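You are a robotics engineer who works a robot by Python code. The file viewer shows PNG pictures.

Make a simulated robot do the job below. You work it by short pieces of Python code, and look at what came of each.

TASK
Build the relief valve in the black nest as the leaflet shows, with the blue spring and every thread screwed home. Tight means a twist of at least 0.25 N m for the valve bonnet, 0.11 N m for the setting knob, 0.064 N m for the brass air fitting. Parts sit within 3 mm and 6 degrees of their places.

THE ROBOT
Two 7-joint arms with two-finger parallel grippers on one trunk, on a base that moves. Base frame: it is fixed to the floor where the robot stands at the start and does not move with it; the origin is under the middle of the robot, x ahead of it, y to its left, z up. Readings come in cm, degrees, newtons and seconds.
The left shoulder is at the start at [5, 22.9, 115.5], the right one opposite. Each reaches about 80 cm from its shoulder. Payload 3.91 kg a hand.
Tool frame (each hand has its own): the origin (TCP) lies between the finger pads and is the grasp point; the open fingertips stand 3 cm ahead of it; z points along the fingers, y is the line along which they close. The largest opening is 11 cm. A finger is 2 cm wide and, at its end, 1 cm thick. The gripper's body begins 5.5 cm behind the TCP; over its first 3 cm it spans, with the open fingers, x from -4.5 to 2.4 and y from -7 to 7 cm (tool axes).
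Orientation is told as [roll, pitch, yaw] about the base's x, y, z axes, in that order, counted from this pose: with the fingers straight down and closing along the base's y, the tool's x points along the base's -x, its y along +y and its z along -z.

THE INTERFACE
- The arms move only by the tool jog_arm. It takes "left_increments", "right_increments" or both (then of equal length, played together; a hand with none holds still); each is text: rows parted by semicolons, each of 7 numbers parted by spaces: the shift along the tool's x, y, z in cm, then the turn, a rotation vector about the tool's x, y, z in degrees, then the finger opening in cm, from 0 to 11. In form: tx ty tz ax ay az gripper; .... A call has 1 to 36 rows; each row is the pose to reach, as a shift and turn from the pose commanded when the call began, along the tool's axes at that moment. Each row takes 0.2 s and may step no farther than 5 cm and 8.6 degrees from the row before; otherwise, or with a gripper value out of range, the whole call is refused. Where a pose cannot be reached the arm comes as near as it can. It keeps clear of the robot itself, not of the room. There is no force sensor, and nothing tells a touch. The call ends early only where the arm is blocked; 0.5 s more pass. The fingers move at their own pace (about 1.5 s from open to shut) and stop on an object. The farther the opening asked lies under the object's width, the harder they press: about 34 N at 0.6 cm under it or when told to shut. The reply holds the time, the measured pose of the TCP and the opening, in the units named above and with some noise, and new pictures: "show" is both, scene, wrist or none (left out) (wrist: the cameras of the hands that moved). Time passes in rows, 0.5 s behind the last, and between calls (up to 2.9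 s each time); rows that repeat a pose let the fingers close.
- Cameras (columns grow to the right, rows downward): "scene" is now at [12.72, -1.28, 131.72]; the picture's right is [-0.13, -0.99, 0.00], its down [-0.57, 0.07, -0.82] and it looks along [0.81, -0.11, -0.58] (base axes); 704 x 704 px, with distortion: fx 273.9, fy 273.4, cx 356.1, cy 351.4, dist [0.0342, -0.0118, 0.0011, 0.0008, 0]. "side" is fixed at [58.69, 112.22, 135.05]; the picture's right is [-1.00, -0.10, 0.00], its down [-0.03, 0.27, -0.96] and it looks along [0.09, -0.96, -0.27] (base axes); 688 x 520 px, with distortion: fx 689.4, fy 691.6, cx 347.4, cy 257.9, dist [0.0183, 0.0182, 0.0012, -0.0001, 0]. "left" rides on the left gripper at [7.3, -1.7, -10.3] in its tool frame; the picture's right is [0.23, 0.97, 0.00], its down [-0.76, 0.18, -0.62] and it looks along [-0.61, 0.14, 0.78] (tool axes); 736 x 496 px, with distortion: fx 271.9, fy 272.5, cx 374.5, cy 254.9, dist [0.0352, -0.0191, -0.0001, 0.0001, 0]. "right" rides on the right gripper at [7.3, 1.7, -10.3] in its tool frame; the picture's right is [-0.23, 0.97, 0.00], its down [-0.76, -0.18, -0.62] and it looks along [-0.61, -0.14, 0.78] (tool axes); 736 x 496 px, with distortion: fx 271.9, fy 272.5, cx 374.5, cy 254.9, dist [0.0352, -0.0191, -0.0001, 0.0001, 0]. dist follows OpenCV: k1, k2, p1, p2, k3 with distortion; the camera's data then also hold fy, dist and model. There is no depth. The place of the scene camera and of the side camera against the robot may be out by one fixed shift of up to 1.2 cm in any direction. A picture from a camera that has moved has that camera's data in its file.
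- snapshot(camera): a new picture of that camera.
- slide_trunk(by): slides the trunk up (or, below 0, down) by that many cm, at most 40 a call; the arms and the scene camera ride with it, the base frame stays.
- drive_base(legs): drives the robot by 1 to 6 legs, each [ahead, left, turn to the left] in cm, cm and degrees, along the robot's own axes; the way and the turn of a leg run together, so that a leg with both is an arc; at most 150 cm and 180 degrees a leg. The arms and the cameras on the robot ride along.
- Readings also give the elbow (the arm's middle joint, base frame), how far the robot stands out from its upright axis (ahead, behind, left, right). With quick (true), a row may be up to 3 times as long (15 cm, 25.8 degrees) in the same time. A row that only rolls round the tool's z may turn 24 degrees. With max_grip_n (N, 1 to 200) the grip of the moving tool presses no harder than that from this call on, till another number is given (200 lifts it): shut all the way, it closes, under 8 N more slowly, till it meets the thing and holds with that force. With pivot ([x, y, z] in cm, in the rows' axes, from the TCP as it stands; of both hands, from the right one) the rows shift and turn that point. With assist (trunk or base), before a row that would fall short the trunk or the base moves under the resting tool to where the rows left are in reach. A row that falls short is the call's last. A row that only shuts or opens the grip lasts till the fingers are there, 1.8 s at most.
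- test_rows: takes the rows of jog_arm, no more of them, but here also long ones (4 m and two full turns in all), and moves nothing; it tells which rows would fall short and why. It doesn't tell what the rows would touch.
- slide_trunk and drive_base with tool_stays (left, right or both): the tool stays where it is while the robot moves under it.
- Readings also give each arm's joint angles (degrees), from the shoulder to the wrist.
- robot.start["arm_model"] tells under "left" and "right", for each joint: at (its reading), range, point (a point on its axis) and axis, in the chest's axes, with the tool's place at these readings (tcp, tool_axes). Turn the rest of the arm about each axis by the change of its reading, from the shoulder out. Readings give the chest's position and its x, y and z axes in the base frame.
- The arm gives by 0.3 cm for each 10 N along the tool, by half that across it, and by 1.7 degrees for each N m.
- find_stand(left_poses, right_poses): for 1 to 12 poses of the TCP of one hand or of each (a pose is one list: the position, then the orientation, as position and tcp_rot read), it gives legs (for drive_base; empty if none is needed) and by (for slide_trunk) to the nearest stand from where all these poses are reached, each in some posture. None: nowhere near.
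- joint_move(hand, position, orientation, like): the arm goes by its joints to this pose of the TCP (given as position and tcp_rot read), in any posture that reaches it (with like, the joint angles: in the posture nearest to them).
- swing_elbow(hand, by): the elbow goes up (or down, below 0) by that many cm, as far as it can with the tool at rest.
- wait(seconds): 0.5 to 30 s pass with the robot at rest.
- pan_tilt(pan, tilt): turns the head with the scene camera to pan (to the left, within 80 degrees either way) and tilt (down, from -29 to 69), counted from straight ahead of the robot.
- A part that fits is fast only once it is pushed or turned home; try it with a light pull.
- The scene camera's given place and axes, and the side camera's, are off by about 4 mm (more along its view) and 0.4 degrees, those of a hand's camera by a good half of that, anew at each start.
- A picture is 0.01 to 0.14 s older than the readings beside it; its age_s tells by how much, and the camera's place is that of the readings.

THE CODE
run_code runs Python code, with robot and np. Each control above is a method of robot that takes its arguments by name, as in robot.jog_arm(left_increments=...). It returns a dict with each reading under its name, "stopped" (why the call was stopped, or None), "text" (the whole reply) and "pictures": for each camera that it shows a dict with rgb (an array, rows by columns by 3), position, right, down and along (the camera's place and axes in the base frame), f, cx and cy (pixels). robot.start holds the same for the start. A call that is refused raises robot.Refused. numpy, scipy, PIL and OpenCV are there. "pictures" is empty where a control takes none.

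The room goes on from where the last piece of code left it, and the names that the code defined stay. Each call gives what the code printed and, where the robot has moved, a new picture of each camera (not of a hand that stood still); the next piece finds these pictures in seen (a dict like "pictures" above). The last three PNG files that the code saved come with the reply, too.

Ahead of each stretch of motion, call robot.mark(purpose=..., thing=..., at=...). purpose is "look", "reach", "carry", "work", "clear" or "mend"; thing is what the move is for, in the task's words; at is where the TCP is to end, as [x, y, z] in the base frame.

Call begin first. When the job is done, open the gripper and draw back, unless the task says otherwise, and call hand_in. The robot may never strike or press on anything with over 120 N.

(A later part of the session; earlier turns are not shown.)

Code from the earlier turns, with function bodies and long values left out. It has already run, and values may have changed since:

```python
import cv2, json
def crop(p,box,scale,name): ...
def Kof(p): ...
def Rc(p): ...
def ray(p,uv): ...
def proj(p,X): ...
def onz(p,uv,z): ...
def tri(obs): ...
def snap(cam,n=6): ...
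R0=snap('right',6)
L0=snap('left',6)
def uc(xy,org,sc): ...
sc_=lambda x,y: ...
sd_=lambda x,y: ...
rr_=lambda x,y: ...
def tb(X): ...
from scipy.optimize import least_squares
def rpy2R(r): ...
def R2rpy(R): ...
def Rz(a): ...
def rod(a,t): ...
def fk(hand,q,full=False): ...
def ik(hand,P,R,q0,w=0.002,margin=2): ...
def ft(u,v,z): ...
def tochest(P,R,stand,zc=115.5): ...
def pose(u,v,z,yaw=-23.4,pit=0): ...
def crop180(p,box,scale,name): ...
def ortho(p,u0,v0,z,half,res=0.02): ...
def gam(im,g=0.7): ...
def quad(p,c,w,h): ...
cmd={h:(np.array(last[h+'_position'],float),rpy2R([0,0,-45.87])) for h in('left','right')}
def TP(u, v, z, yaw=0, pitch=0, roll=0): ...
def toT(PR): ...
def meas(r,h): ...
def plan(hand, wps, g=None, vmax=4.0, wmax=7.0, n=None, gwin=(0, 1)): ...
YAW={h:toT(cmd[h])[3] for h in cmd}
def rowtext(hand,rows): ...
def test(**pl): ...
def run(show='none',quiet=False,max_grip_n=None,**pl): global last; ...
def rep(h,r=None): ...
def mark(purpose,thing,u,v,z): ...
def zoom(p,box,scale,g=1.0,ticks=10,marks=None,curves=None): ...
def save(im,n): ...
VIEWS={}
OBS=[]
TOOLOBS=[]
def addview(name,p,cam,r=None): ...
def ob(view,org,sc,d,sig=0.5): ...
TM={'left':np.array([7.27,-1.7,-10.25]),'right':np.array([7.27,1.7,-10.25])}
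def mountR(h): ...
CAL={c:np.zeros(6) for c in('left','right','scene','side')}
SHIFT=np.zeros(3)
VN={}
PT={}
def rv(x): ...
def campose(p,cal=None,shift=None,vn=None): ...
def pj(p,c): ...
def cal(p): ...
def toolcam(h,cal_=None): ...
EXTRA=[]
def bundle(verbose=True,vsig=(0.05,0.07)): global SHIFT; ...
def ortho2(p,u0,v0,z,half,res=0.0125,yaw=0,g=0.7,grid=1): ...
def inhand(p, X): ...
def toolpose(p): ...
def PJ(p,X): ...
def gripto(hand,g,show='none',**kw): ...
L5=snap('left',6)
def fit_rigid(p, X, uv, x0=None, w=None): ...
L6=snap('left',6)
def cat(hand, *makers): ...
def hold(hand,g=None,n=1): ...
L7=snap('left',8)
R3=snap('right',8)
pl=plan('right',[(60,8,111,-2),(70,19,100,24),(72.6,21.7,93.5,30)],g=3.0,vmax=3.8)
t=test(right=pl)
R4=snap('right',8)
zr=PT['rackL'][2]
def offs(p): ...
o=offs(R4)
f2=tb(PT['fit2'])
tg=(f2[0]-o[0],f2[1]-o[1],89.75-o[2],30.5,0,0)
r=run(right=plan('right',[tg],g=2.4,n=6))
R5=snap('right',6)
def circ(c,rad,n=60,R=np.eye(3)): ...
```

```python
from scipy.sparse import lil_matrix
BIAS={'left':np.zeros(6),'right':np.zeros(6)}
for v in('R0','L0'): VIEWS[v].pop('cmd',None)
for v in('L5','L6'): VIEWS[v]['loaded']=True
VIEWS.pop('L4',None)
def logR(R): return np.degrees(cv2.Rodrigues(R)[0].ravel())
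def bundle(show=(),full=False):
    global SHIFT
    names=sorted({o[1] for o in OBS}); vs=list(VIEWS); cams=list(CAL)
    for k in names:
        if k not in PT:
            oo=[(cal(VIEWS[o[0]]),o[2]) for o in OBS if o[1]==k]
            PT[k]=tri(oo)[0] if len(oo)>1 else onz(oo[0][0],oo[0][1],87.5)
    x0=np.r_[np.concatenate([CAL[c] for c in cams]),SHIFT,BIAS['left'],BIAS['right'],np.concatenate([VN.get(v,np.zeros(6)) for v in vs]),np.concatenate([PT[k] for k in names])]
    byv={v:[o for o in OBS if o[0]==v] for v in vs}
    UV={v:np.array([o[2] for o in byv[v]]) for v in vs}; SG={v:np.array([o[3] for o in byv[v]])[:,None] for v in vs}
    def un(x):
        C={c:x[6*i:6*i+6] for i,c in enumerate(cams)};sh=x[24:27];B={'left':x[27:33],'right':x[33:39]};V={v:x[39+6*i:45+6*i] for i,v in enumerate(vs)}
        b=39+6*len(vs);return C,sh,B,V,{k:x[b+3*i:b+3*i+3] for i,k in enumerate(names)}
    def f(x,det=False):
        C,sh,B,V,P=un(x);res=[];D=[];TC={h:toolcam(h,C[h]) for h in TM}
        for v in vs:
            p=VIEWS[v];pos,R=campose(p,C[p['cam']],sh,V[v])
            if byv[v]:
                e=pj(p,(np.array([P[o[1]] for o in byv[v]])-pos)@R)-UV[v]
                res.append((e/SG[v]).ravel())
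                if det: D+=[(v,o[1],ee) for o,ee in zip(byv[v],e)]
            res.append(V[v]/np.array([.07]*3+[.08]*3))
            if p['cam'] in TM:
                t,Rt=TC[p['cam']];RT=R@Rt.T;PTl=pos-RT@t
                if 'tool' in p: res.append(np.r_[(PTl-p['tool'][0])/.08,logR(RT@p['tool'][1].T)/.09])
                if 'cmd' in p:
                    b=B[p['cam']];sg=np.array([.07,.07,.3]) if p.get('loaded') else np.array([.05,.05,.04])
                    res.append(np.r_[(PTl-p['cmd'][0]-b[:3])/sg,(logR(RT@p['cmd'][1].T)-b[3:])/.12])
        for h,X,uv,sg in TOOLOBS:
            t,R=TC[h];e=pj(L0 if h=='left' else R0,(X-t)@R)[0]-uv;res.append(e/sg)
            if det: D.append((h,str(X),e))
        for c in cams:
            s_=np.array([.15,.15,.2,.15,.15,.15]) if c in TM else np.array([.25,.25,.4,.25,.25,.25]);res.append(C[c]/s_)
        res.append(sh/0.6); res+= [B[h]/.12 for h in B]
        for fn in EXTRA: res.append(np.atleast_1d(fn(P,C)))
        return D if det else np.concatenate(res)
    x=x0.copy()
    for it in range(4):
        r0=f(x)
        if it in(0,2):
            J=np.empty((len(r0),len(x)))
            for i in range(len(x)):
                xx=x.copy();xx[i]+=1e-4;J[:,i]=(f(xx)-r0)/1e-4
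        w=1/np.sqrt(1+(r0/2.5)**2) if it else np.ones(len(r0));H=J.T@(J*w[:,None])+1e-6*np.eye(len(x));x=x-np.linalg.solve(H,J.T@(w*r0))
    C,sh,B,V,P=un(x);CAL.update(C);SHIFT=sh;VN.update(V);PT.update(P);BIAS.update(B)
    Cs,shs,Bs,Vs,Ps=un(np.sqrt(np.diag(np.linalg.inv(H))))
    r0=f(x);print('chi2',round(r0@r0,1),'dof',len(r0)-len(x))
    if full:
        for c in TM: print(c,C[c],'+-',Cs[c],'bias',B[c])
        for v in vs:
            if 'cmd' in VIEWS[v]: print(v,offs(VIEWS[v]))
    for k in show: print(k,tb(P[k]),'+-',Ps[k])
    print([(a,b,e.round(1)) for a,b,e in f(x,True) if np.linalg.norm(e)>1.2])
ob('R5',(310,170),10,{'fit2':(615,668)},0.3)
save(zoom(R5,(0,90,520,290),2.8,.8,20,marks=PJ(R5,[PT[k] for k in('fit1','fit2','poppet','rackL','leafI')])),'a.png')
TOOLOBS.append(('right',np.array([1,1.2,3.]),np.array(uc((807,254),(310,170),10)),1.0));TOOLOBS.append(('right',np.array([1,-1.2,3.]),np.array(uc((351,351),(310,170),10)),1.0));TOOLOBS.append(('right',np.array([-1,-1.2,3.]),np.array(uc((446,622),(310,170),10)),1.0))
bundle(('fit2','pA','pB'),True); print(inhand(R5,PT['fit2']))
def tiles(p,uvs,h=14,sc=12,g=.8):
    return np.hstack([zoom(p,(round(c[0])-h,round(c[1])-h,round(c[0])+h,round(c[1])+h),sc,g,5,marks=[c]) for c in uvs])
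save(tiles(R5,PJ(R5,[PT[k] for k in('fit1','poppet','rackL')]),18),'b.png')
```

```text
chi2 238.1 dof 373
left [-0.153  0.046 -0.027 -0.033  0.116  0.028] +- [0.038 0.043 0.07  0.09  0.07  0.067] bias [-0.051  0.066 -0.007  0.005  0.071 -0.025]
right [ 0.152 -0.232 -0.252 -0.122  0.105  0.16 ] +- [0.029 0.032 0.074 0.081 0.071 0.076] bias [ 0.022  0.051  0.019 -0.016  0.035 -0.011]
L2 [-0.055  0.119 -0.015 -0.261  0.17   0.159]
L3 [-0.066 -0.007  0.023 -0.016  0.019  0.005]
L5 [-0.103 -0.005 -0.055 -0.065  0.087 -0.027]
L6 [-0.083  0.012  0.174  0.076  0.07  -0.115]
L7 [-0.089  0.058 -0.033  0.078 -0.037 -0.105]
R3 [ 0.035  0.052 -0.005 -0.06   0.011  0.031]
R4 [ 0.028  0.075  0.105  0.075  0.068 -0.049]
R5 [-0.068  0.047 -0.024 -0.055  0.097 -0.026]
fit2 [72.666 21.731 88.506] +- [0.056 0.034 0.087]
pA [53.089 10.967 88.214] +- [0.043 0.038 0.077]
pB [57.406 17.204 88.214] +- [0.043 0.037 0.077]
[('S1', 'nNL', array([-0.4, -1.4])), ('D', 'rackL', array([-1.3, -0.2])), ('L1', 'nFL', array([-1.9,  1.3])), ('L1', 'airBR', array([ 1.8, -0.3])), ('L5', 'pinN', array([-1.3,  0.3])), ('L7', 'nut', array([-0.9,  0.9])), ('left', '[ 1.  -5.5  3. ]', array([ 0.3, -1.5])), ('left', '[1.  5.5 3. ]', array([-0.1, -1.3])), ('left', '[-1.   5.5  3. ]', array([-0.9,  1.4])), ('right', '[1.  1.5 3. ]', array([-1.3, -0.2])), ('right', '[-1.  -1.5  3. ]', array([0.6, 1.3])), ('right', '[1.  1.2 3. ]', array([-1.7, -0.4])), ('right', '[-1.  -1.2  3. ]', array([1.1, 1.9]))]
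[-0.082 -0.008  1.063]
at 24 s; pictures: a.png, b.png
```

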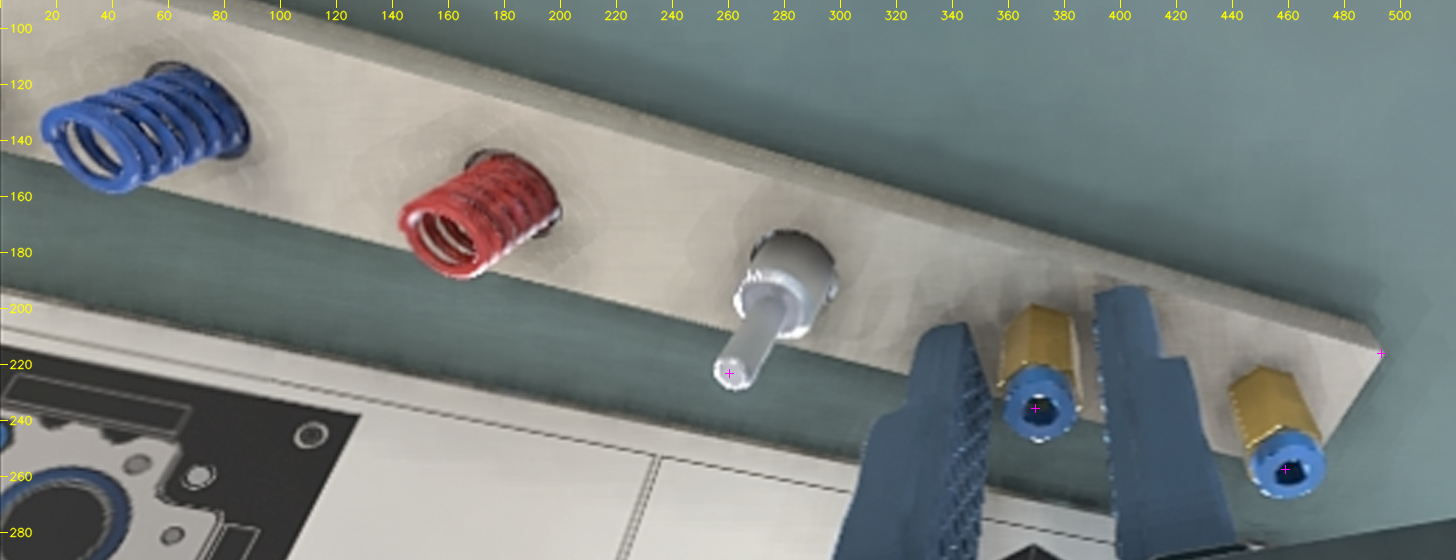

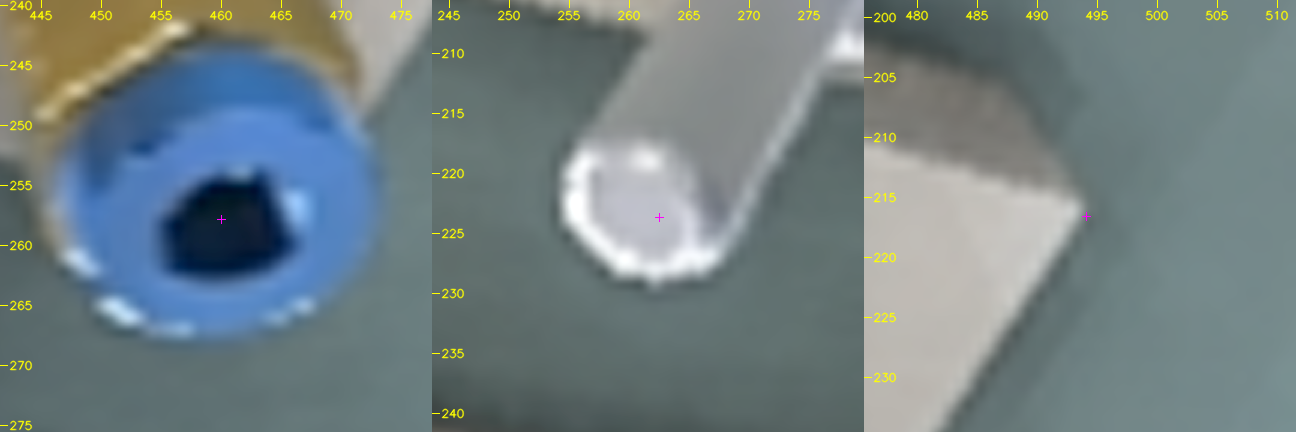

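```python
def obp(view,d,sig=0.4):
    for k,uv in d.items(): OBS.append((view,k,np.array(uv,float),sig))
obp('R5',{'fit1':(460.6,258.1),'poppet':(261.0,223.0),'rackL':(494,216.2)})
bundle(('fit2','pA')); ih=inhand(R5,PT['fit2']); print(ih)
def shifted(hand,dxyz):
    P,R=cmd[hand]; q=toT((P+R@np.array(dxyz,float),R)); q[3]=YAW[hand]; return q
q=shifted('right',[ih[0],ih[1],0])
pl=cat('right',lambda:dict(rows=[(*TP(*q),1.9)],yaw=q[3]),lambda:hold('right',0.0))
r=run(right=pl,max_grip_n=14)
R6=snap('right',4); addview('R6',R6,'right',r)
assert 1.0<r['right_opening']<1.6
pA=tb(PT['pA']); b=tb(BIAS['right'][:3])
pl=plan('right',[(q[0],q[1],92.0,q[3]),(70,20.3,96.5,33),(57,13.3,97.5,52),(pA[0]-b[0],pA[1]-b[1],93.9,58)],vmax=3.2)
t=test(right=pl); assert 'every row' in t['text']
mark('carry','brass air fitting',pA[0],pA[1],92.7)
r=run(right=pl)
R7=snap('right',8); addview('R7',R7,'right',r); L8=snap('left',8); addview('L8',L8,'left',r); D3=snap('side',8); D3['cam']='side'
bk=['pA','pB','bN','bL','bF','bR','bT','nNR','nNL','nFR','pinN','pinF']
save(zoom(R7,(230,90,510,330),5,.7,20,marks=PJ(R7,[PT[k] for k in bk])),'a.png')
save(np.hstack([zoom(L8,(0,225,70,305),10,.7,10),zoom(D3,(405,260,475,340),10,.6,10)]),'b.png')
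save(np.hstack([zoom(p,(335,185,405,260),10,.8,10) for p in(R6,R7)]),'c.png')
```

```text
chi2 243.1 dof 379
fit2 [72.642 21.73  88.544] +- [0.054 0.034 0.084]
pA [53.085 10.965 88.23 ] +- [0.043 0.038 0.076]
[('S1', 'nNL', array([-0.4, -1.4])), ('D', 'rackL', array([-1.3, -0.1])), ('L1', 'nFL', array([-1.9,  1.3])), ('L1', 'airBR', array([ 1.8, -0.3])), ('L5', 'pinN', array([-1.3,  0.3])), ('L7', 'nut', array([-1. ,  0.9])), ('left', '[ 1.  -5.5  3. ]', array([ 0.4, -1.5])), ('left', '[1.  5.5 3. ]', array([-0.1, -1.3])), ('left', '[-1.   5.5  3. ]', array([-0.9,  1.4])), ('right', '[1.  1.5 3. ]', array([-1.3, -0.3])), ('right', '[-1.  -1.5  3. ]', array([0.5, 1.3])), ('right', '[1.  1.2 3. ]', array([-1.7, -0.4])), ('right', '[-1.  -1.2  3. ]', array([1.1, 2. ]))]
[-0.036 -0.001  1.005]
right t 25.3 meas [72.68 21.78 89.62 30.5   0.    0.1 ] err [-0.01  0.11  0.03  0.    0.    0.1 ] open 1.31 q [85.0, -12.5, -98.6, 51.5, -89.1, 81.1, -168.7] chest z 116.13
every row is in reach
right t 27.9 meas [53.24 10.91 93.95 57.9  -0.2   0.3 ] err [ 0.15  0.    0.05 -0.1  -0.2   0.3 ] open 1.31 q [92.1, 27.9, -98.6, 117.4, -91.6, 82.3, -170.9] chest z 116.05
at 28 s; pictures: scene, right, side, a.png, b.png, c.png
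```

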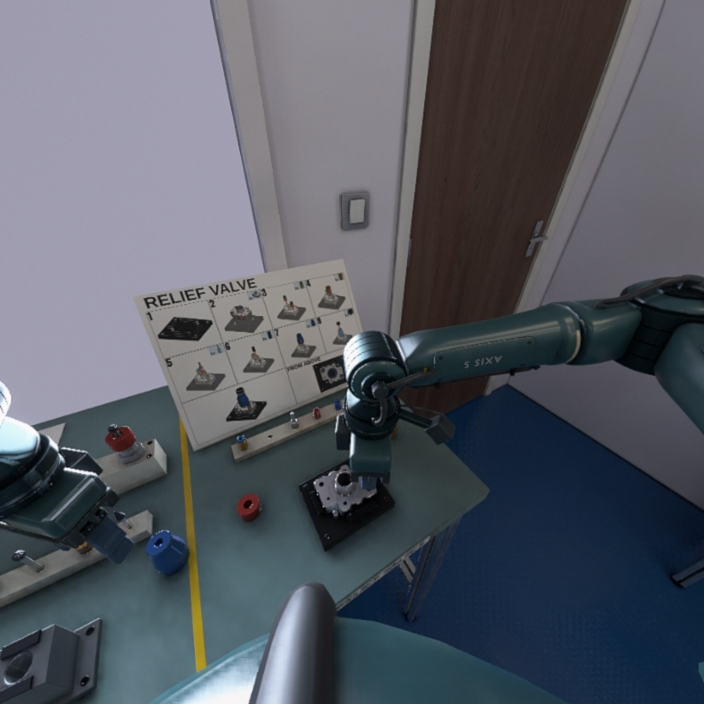

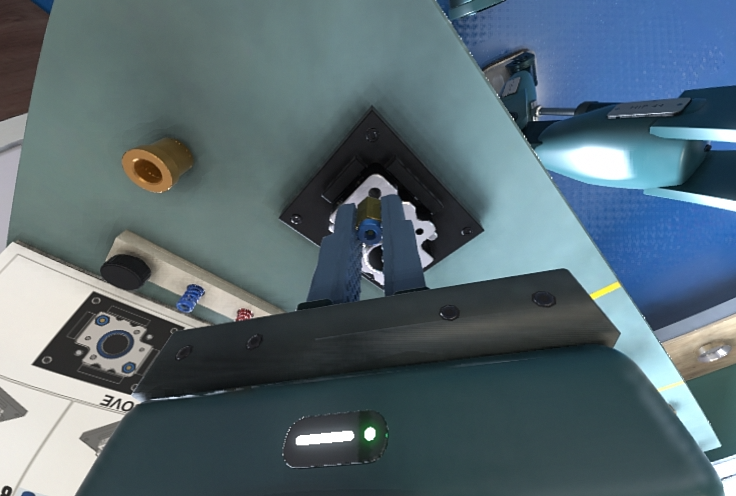

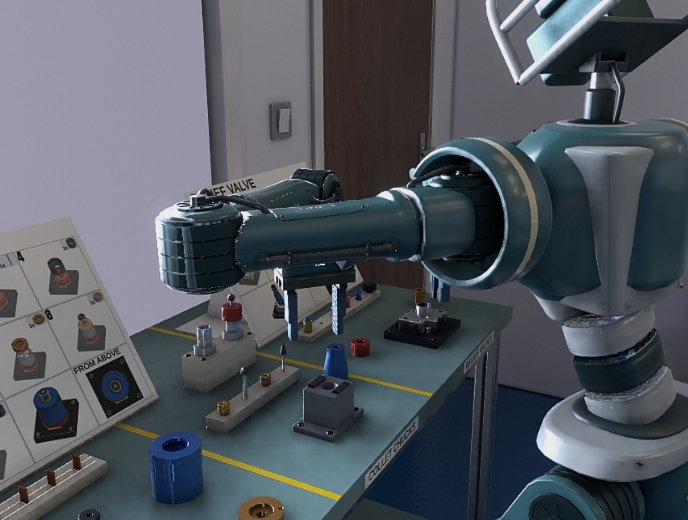

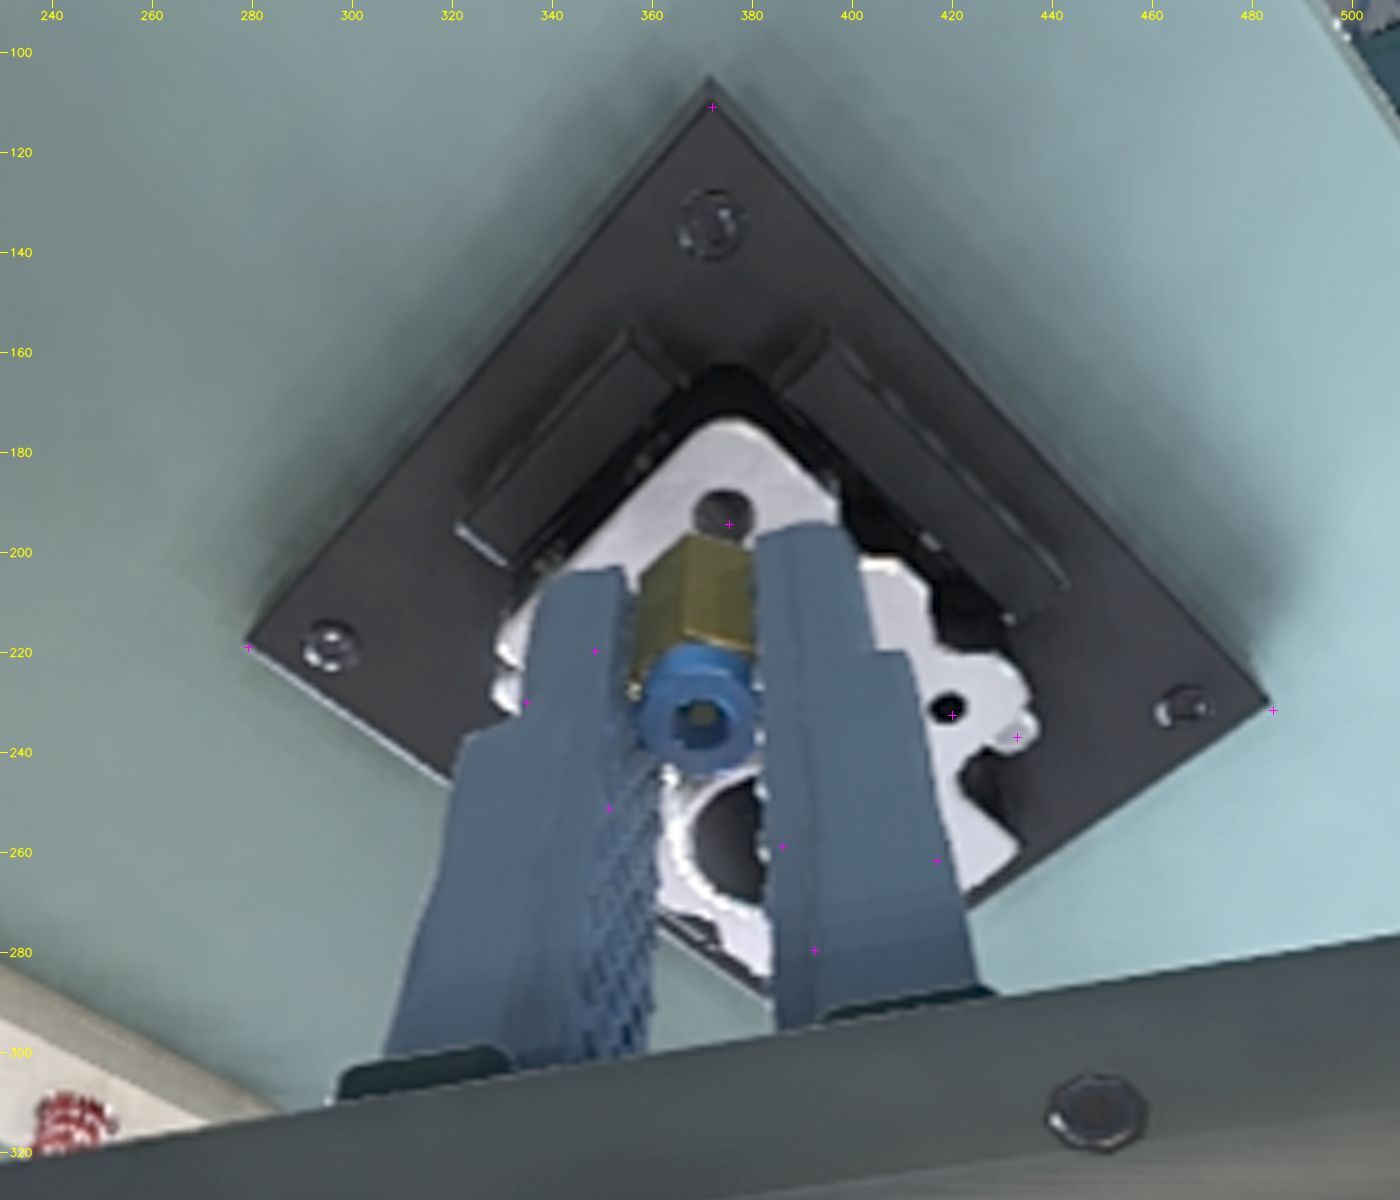

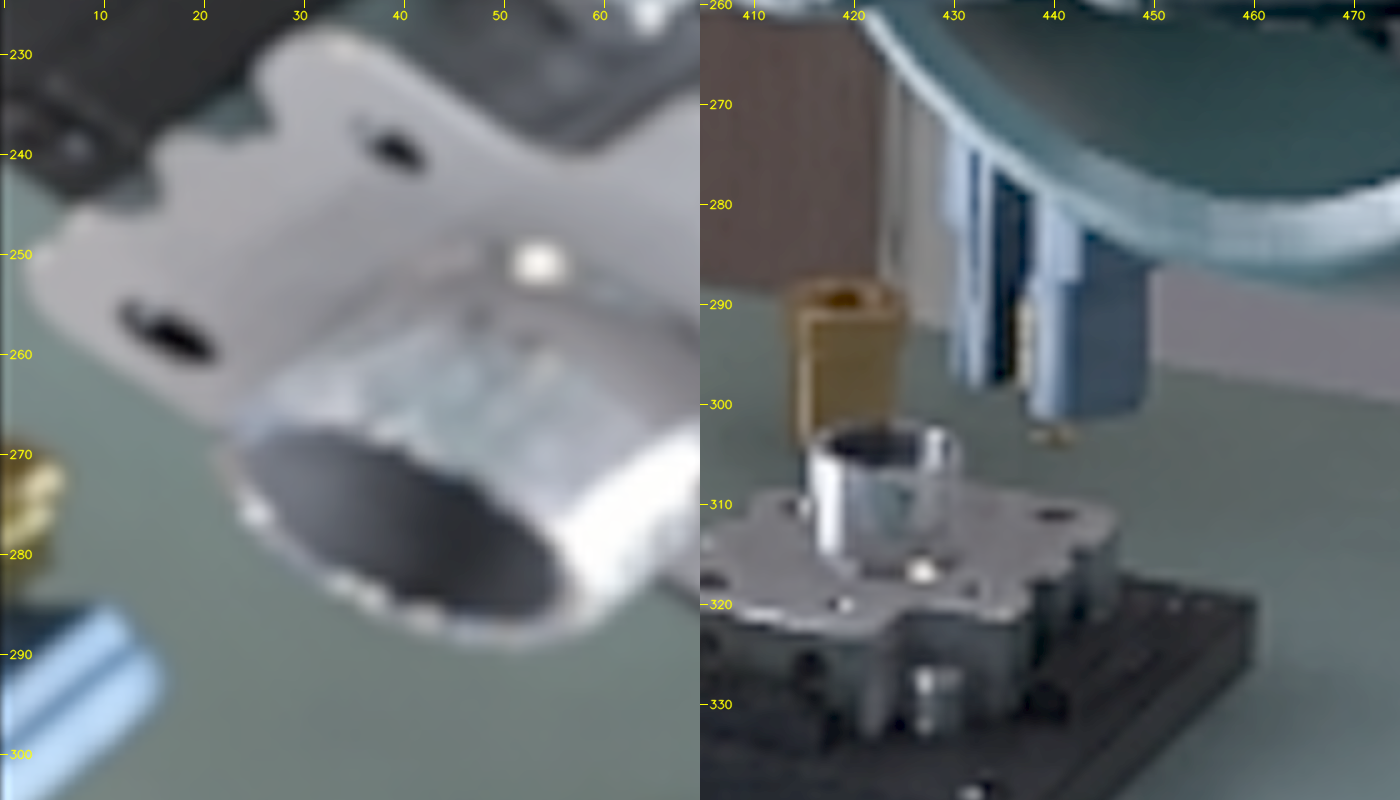

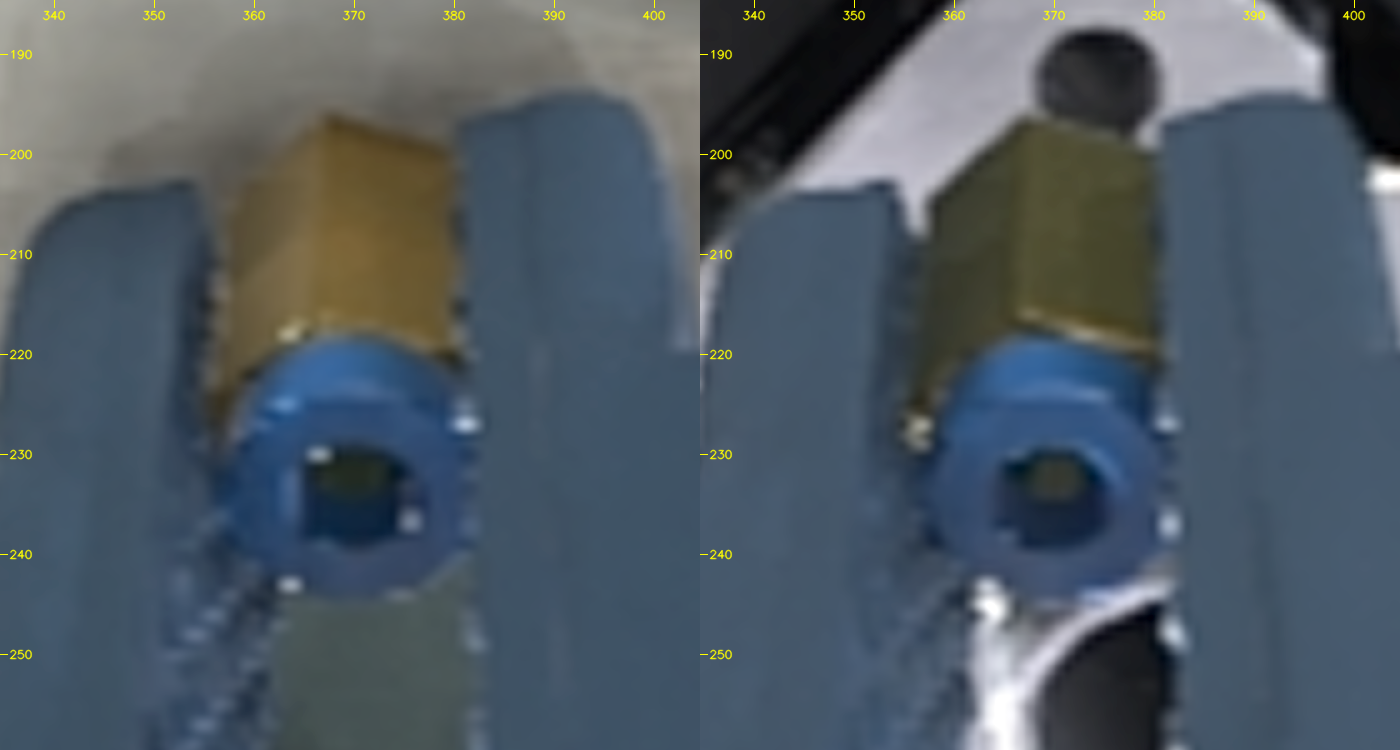

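```python
R7['loaded']=True; R7.pop('cmd_',None)
ob('R7',(230,90),5,{'pA':(723,517),'bN':(947,708),'nNR':(711,95),'nNL':(1270,704),'nFR':(245,643)},0.35)
obp('R7',{'seat':(146.3,170.0)},0.7)
obp('R6',{'fit2':(369.7,234.2)},0.4)
R7c=R7.pop('cmd')
bundle(('pA','fit2','rackL'),True); R7['cmd0']=R7c
def tool_onz(p,uv,z):
    t,Rt=toolcam(p['cam']);q=dict(p);q.update(position=t,right=Rt[:,0],down=Rt[:,1],along=Rt[:,2]);return onz(q,uv,z)
def PJT(p,X):
    t,Rt=toolcam(p['cam']);return pj(p,(np.atleast_2d(X)-t)@Rt)
ft_=inhand(R6,PT['fit2']); print('fitting top in tool',ft_,tool_onz(R7,(369.8,234.3),ft_[2]))
print('port in tool',inhand(R7,PT['pA']),'tool',toT(toolpose(R7)),toT(R7c))
def hexa(c,af,ang=0,n=8):
    v=[np.array(c)+af/np.sqrt(3)*np.array([np.cos(a),np.sin(a),0]) for a in np.radians(ang+np.arange(7)*60)]
    return np.concatenate([np.linspace(v[i],v[i+1],n) for i in range(6)])
c=np.array([ft_[0],ft_[1],0])
save(zoom(R7,(340,180,405,255),14,.8,10,curves=[PJT(R7,circ(ft_,0.62)),PJT(R7,hexa(c+[0,0,ft_[2]+.5],1.33)),PJT(R7,hexa(c+[0,0,ft_[2]+2.6],1.33)),PJ(R7,circ(PT['pA'],.38,30))]),'a.png')
```

```text
chi2 272.3 dof 423
left [-0.157  0.049 -0.039 -0.033  0.111  0.044] +- [0.037 0.042 0.066 0.089 0.068 0.065] bias [-0.055  0.065 -0.02  -0.009  0.074  0.002]
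right [ 0.147 -0.235 -0.213 -0.11   0.128  0.149] +- [0.027 0.031 0.067 0.077 0.066 0.07 ] bias [ 0.028  0.065 -0.001 -0.001  0.028 -0.009]
L2 [-0.057  0.116 -0.024 -0.258  0.171  0.156]
L3 [-0.068 -0.009  0.015 -0.011  0.019  0.002]
L5 [-0.11  -0.006 -0.06  -0.066  0.088 -0.029]
L6 [-0.089  0.008  0.177  0.071  0.07  -0.115]
L7 [-0.087  0.051 -0.037  0.093 -0.041 -0.113]
R3 [ 0.034  0.056 -0.015 -0.066  0.012  0.036]
R4 [ 0.014  0.064  0.115  0.071  0.066 -0.045]
R5 [-0.048  0.059 -0.051 -0.05   0.096 -0.023]
R6 [-0.003  0.116 -0.021  0.001 -0.001  0.047]
L8 [-0.084  0.042 -0.039  0.139 -0.028 -0.105]
pA [53.092 10.954 88.222] +- [0.038 0.032 0.07 ]
fit2 [72.648 21.725 88.532] +- [0.052 0.031 0.081]
rackL [70.941 28.755 85.859] +- [0.067 0.046 0.11 ]
[('S1', 'nNL', array([-0.3, -1.4])), ('D', 'rackL', array([-1.3, -0.1])), ('L1', 'nFL', array([-1.8,  1.4])), ('L1', 'airBR', array([ 1.8, -0.3])), ('L5', 'pinN', array([-1.3,  0.3])), ('L7', 'nut', array([-0.9,  0.8])), ('left', '[ 1.  -5.5  3. ]', array([ 0.5, -1.4])), ('left', '[1.  5.5 3. ]', array([-0. , -1.3])), ('left', '[-1.   5.5  3. ]', array([-0.8,  1.3])), ('right', '[1.  1.5 3. ]', array([-1.2, -0.3])), ('right', '[-1.  -1.5  3. ]', array([0.5, 1.3])), ('right', '[1.  1.2 3. ]', array([-1.7, -0.4])), ('right', '[-1.  -1.2  3. ]', array([1.1, 2. ]))]
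fitting top in tool [ 0.066 -0.031  1.041] [ 0.06  -0.037  1.041]
port in tool [0.001 0.201 5.67 ] tool [53.283 10.826 93.891 57.935 -0.086  0.287] [53.086 10.907 93.9   58.     0.     0.   ]
at 28 s; pictures: a.png
```

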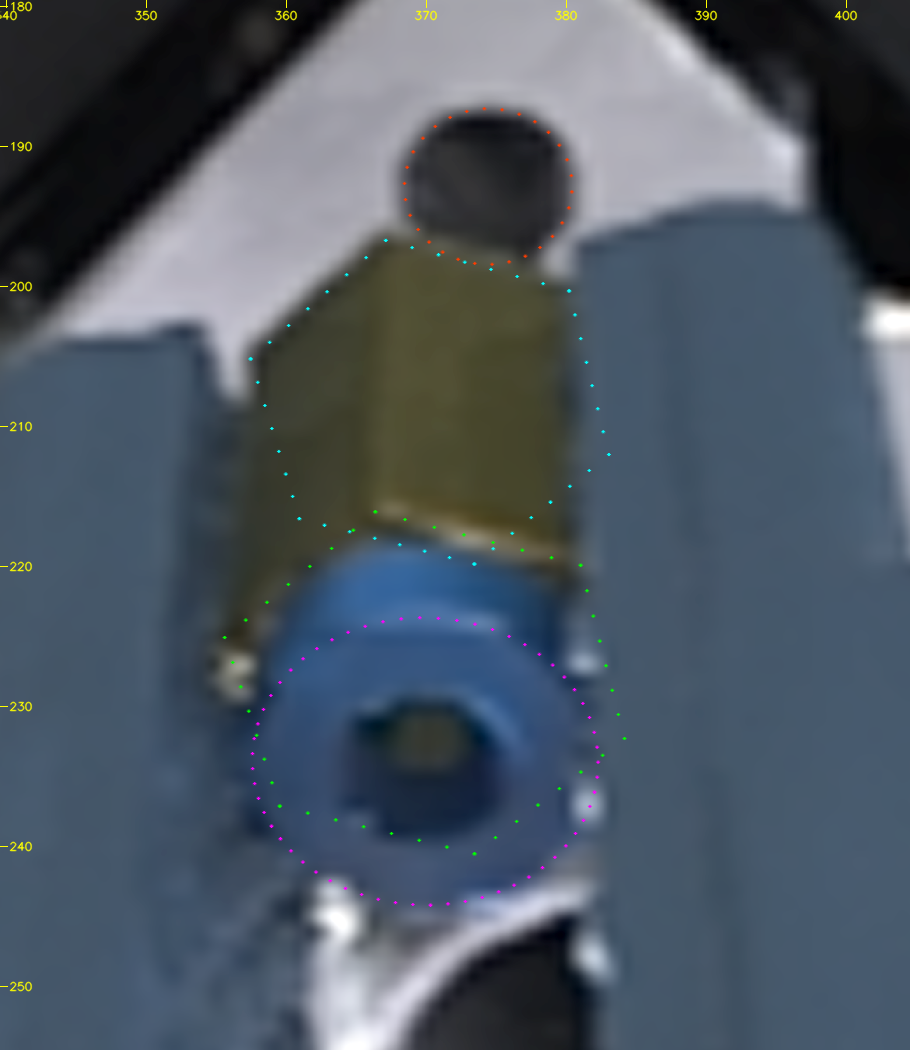

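```python
def aim(hand,X,off,z,yaw,extra=np.zeros(2)):
    # commanded bench pose that puts tool-frame offset 'off' over world point X
    R=TP(0,0,0,yaw)[1];P=np.array(X)-R@np.array([off[0],off[1],0])-BIAS[hand][:3];q=tb(P)
    return np.array([q[0]+extra[0],q[1]+extra[1],z,yaw,0,0])
offF=np.array([0.06,-0.035])
r=run(right=plan('right',[aim('right',PT['pA'],offF,92.75,56)],n=5))
R8=snap('right',8); addview('R8',R8,'right',r); L9=snap('left',8); L9['cam']='left'; D4=snap('side',8); D4['cam']='side'
print(offs(R8))
save(zoom(R8,(250,90,510,300),5.5,.7,20,marks=PJ(R8,[PT[k] for k in bk])),'a.png')
save(np.hstack([zoom(L9,(0,225,70,305),10,.7,10),zoom(D4,(405,260,475,340),10,.6,10)]),'b.png')
```

```text
right t 29.2 meas [53.12 10.85 92.93 56.   -0.2   0.  ] err [ 0.02 -0.1   0.18  0.   -0.2   0.  ] open 1.31 q [91.0, 27.7, -99.5, 117.5, -93.5, 81.5, -168.5] chest z 116.05
[-0.124  0.006  0.072  0.053 -0.027  0.041]
at 29 s; pictures: scene, right, side, a.png, b.png
```

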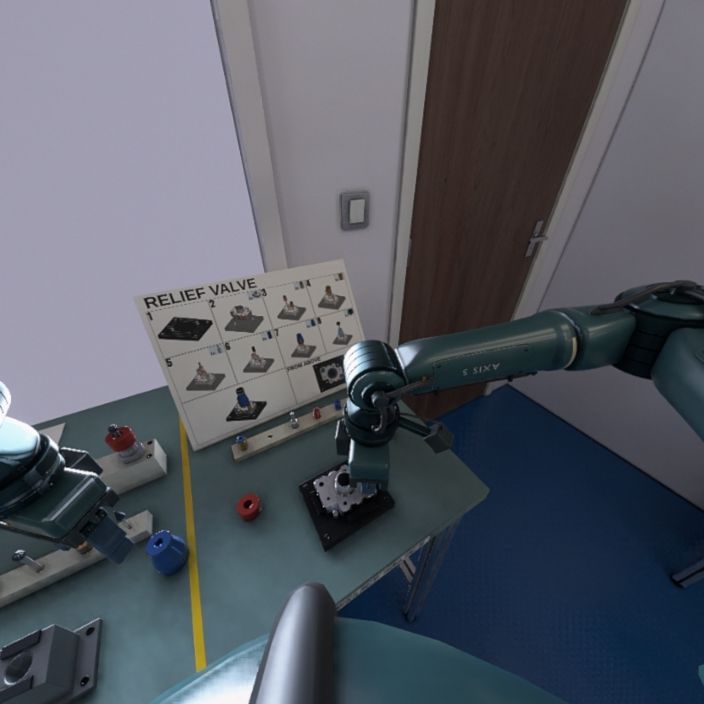

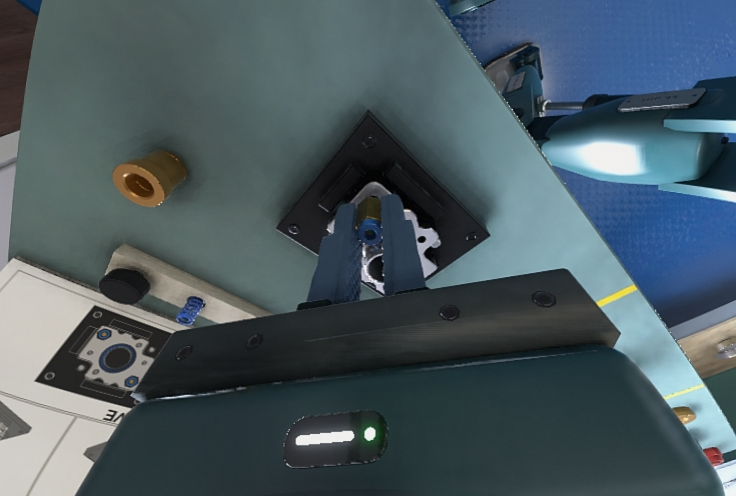

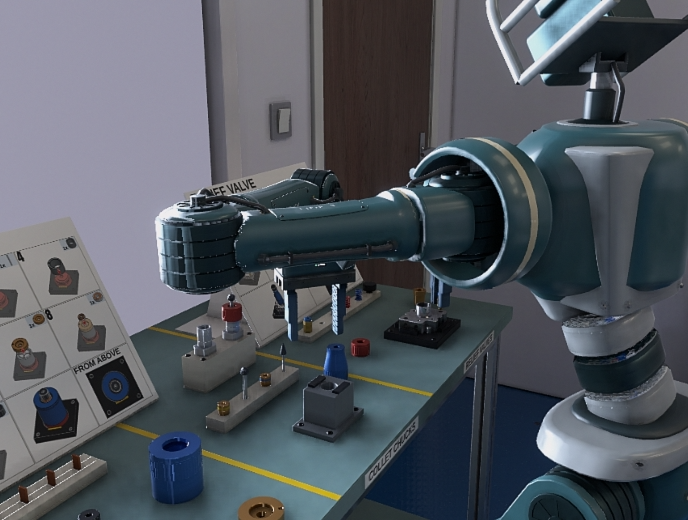

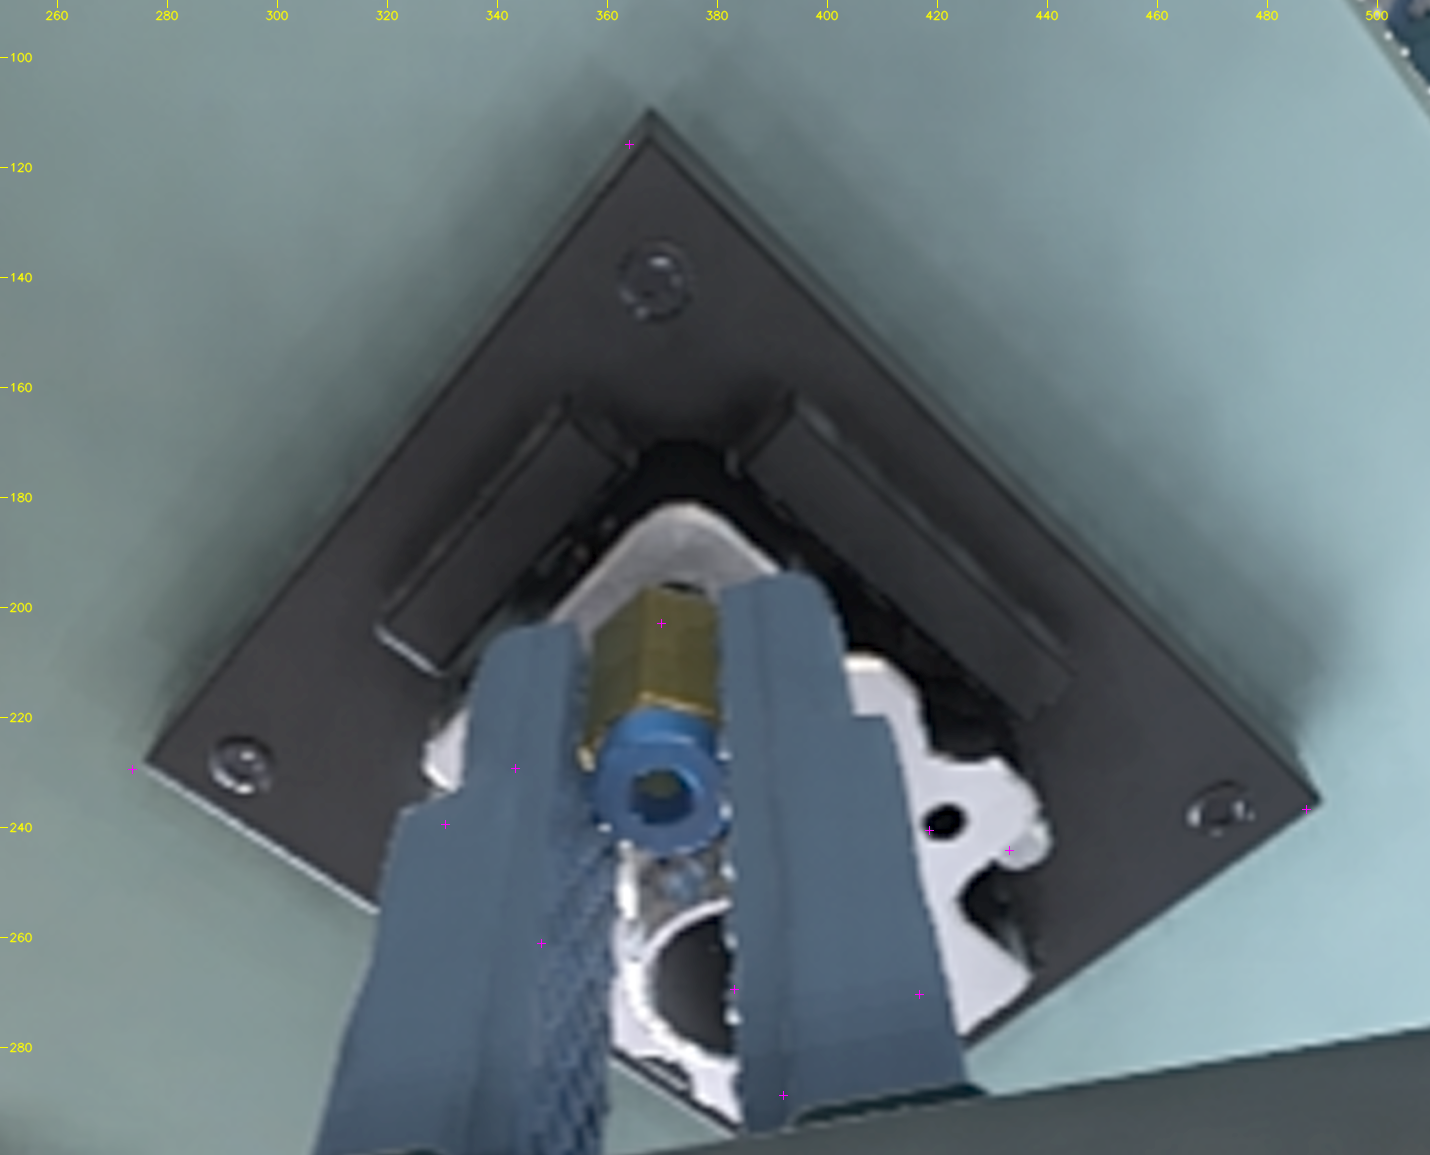

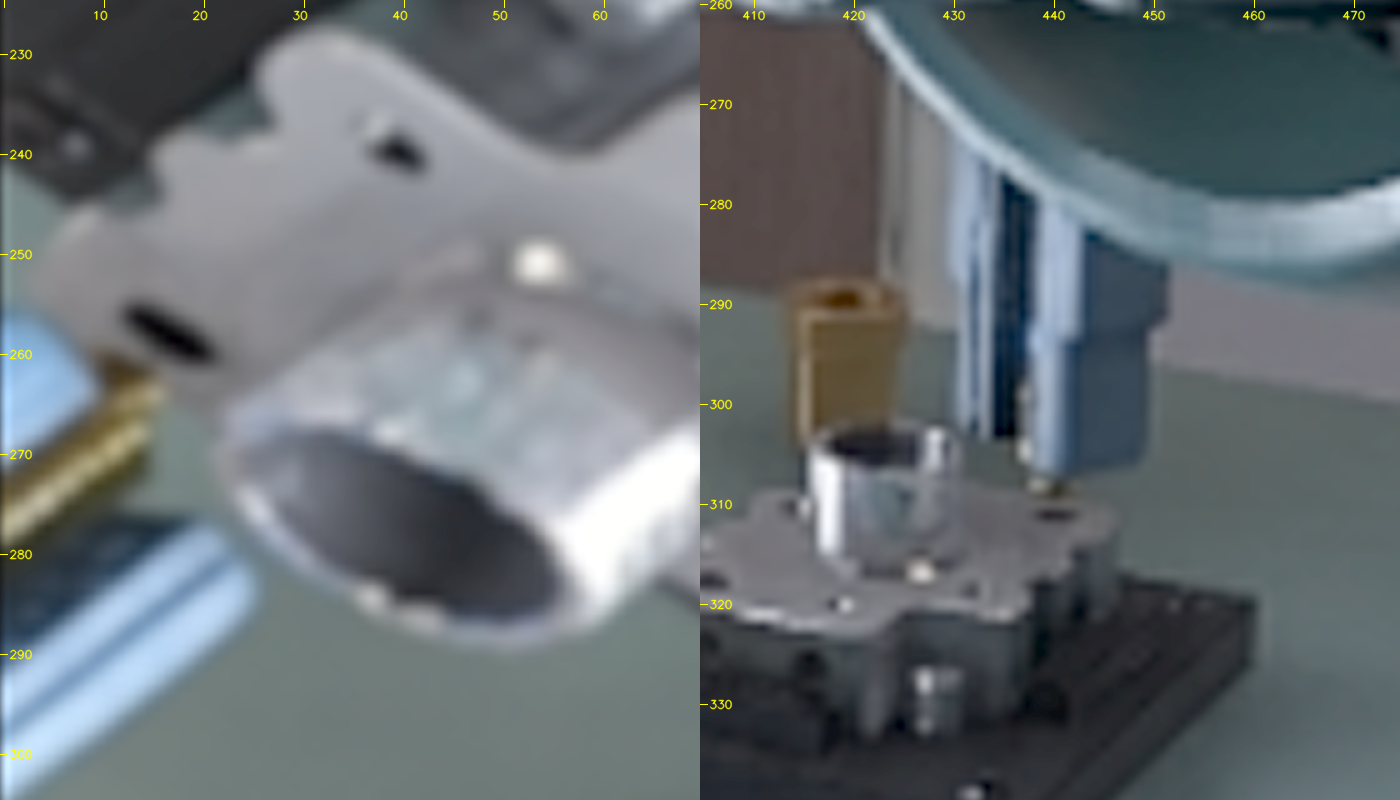

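```python
from scipy.ndimage import map_coordinates
def nestbox():
    c=(PT['nFL']+PT['nNR']+PT['nFR']+PT['nNL'])/4
    eu=(PT['nFL']+PT['nFR']-PT['nNL']-PT['nNR'])/4; ev=(PT['nFL']+PT['nNL']-PT['nFR']-PT['nNR'])/4; eu[2]=ev[2]=0
    return c,eu,ev
def samp(im,uv): return np.stack([map_coordinates(im[...,k],[uv[...,1],uv[...,0]],order=1,mode='nearest') for k in range(3)],-1)
def nest_edges(p,pos,R,w=5):
    c,eu,ev=nestbox(); out=[]
    im=p['rgbf']
    for n,t in((eu,ev),(-eu,ev),(ev,eu),(-ev,eu)):
        vis=(pos-(c+n))@n>0
        s=np.linspace(-.93,.93,50)[:,None]
        X=c+n+s*t-np.array([0,0,1.4 if vis else 0])
        uv=pj(p,(X-pos)@R); tn=pj(p,(X+t*.01-pos)@R)-uv; nn=np.stack([-tn[:,1],tn[:,0]],1); nn/=np.linalg.norm(nn,axis=1)[:,None]
        nn*=np.sign(((pj(p,(X+n*.01-pos)@R)-uv)*nn).sum(1))[:,None]
        d=np.arange(-w-3,w+3.01,.25); pr=samp(im,uv[:,None]+d[None,:,None]*nn[:,None])
        for i in range(len(X)):
            if not(w+4<uv[i,0]<im.shape[1]-w-5 and w+4<uv[i,1]<im.shape[0]-w-5): continue
            o=pr[i,-6:].mean(0); inn=pr[i,:6].mean(0)
            if not(o[1]>o[0]*1.08 and o[1]>60 and o[2]<o[1]*1.15 and inn.max()<o[1]*.6 and abs(inn[1]-inn[0])<10 and inn[2]-inn[1]<12): continue
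            g=pr[i,:,1]; gr=g[4:]-g[:-4]; dd=d[2:-2]; m=np.abs(dd)<=w
            if gr[m].max()<12: continue
            # outermost strong rise
            pk=[j for j in range(1,len(gr)-1) if m[j] and gr[j]>=gr[j-1] and gr[j]>gr[j+1] and gr[j]>.6*gr[m].max()]
            if not pk: continue
            j=pk[0] if not vis else pk[-1]
            sl=slice(max(j-4,0),j+5); ww=np.clip(gr[sl]-.4*gr[j],0,None); e=(dd[sl]*ww).sum()/ww.sum()
            out.append((X[i],uv[i]+e*nn[i],nn[i]))
    return out
def locate(p,verbose=True,pts=None):
    pos0,R0_=campose(p,vn=np.zeros(6)); x=np.zeros(6)
    if 'tool' in p:
        t,Rt=toolcam(p['cam']); x[3:]=logR(p['tool'][1]@Rt@R0_.T)/2
    xr=x[3:].copy()
    for w in(5,3,2):
        E=nest_edges(p,pos0+x[:3],rv(x[3:])@R0_,w)
        X=np.array([e[0] for e in E]);U=np.array([e[1] for e in E]);N=np.array([e[2] for e in E])
        def f(x):
            pos=pos0+x[:3];R=rv(x[3:])@R0_
            r=np.r_[((pj(p,(X-pos)@R)-U)*N).sum(1)/.8,x[:3]/.15,(x[3:]-xr)/.07]
            if pts: r=np.r_[r,(pj(p,(np.array([PT[k] for k in pts])-pos)@R)-np.array(list(pts.values()))).ravel()/.3]
            return r
        s=least_squares(f,x,loss='soft_l1');x=s.x
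    q=dict(p);q['name']='_'+p.get('name','x');VN[q['name']]=x
    sd=np.sqrt(np.diag(np.linalg.inv(s.jac.T@s.jac)))
    if verbose: print(p.get('name'),'n',len(E),'rms px',round(float(np.std(s.fun[:len(E)])*.8),2),'tool',toT(toolpose(q)),'sd',sd[:3],'vs cmd',offs(q) if 'cmd' in q else '')
    q['E']=U
    return q
for p in(L5,L6,L7,R3,R7,R8):
    q=locate(p); print('    bundle',toT(toolpose(p)))
q7=locate(R7);q8=locate(R8)
print('port by R7',tb(onz(cal(q7),uc((723,517),(230,90),5),PT['pA'][2])),tb(PT['pA']))
print('port in tool now',inhand(q8,PT['pA']))
save(zoom(q8,(250,90,510,300),5.5,.7,20,marks=PJ(q8,[PT[k] for k in bk]),curves=[q8['E'],PJ(q8,circ(PT['pA'],.38,30))]),'a.png')
```

```text
L5 n 66 rms px 0.14 tool [55.133 14.052 92.011  0.543  0.088 -0.031] sd [0.035 0.028 0.019] vs cmd [-0.087  0.052 -0.089 -0.057  0.088 -0.031]
    bundle [55.11  13.994 92.04   0.534  0.088 -0.029]
L6 n 72 rms px 0.18 tool [55.272 14.114 90.18   0.906  0.056 -0.12 ] sd [0.033 0.025 0.016] vs cmd [-0.038  0.044  0.11   0.106  0.056 -0.12 ]
    bundle [55.221 14.078 90.247  0.871  0.07  -0.115]
L7 n 136 rms px 0.19 tool [ 60.448  43.64   96.865 -39.915  -0.069  -0.143] sd [0.052 0.043 0.05 ] vs cmd [-0.052  0.14  -0.135  0.085 -0.069 -0.143]
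    bundle [ 60.413  43.551  96.963 -39.907  -0.041  -0.113]
R3 n 149 rms px 0.26 tool [ 51.283  -0.347 119.312 -22.536   0.01    0.023] sd [0.055 0.055 0.065] vs cmd [ 0.001  0.016  0.142 -0.066  0.01   0.023]
    bundle [ 51.316  -0.307 119.155 -22.536   0.012   0.036]
R7 n 98 rms px 0.98 tool [53.149 10.776 94.011 58.01  -0.044  0.207] sd [0.033 0.055 0.039] vs cmd 
    bundle [53.283 10.826 93.891 57.935 -0.086  0.287]
R8 n 69 rms px 0.72 tool [53.164 10.801 92.902 56.001 -0.131  0.05 ] sd [0.029 0.038 0.036] vs cmd [ 0.067 -0.152  0.152  0.001 -0.131  0.05 ]
    bundle [52.973 10.959 92.822 56.053 -0.027  0.041]
R7 n 98 rms px 0.98 tool [53.149 10.776 94.011 58.01  -0.044  0.207] sd [0.033 0.055 0.039] vs cmd 
R8 n 69 rms px 0.72 tool [53.164 10.801 92.902 56.001 -0.131  0.05 ] sd [0.029 0.038 0.036] vs cmd [ 0.067 -0.152  0.152  0.001 -0.131  0.05 ]
port by R7 [53.017 10.934 88.222] [53.092 10.954 88.222]
port in tool now [-0.076  0.141  4.68 ]
at 29 s; pictures: a.png
```

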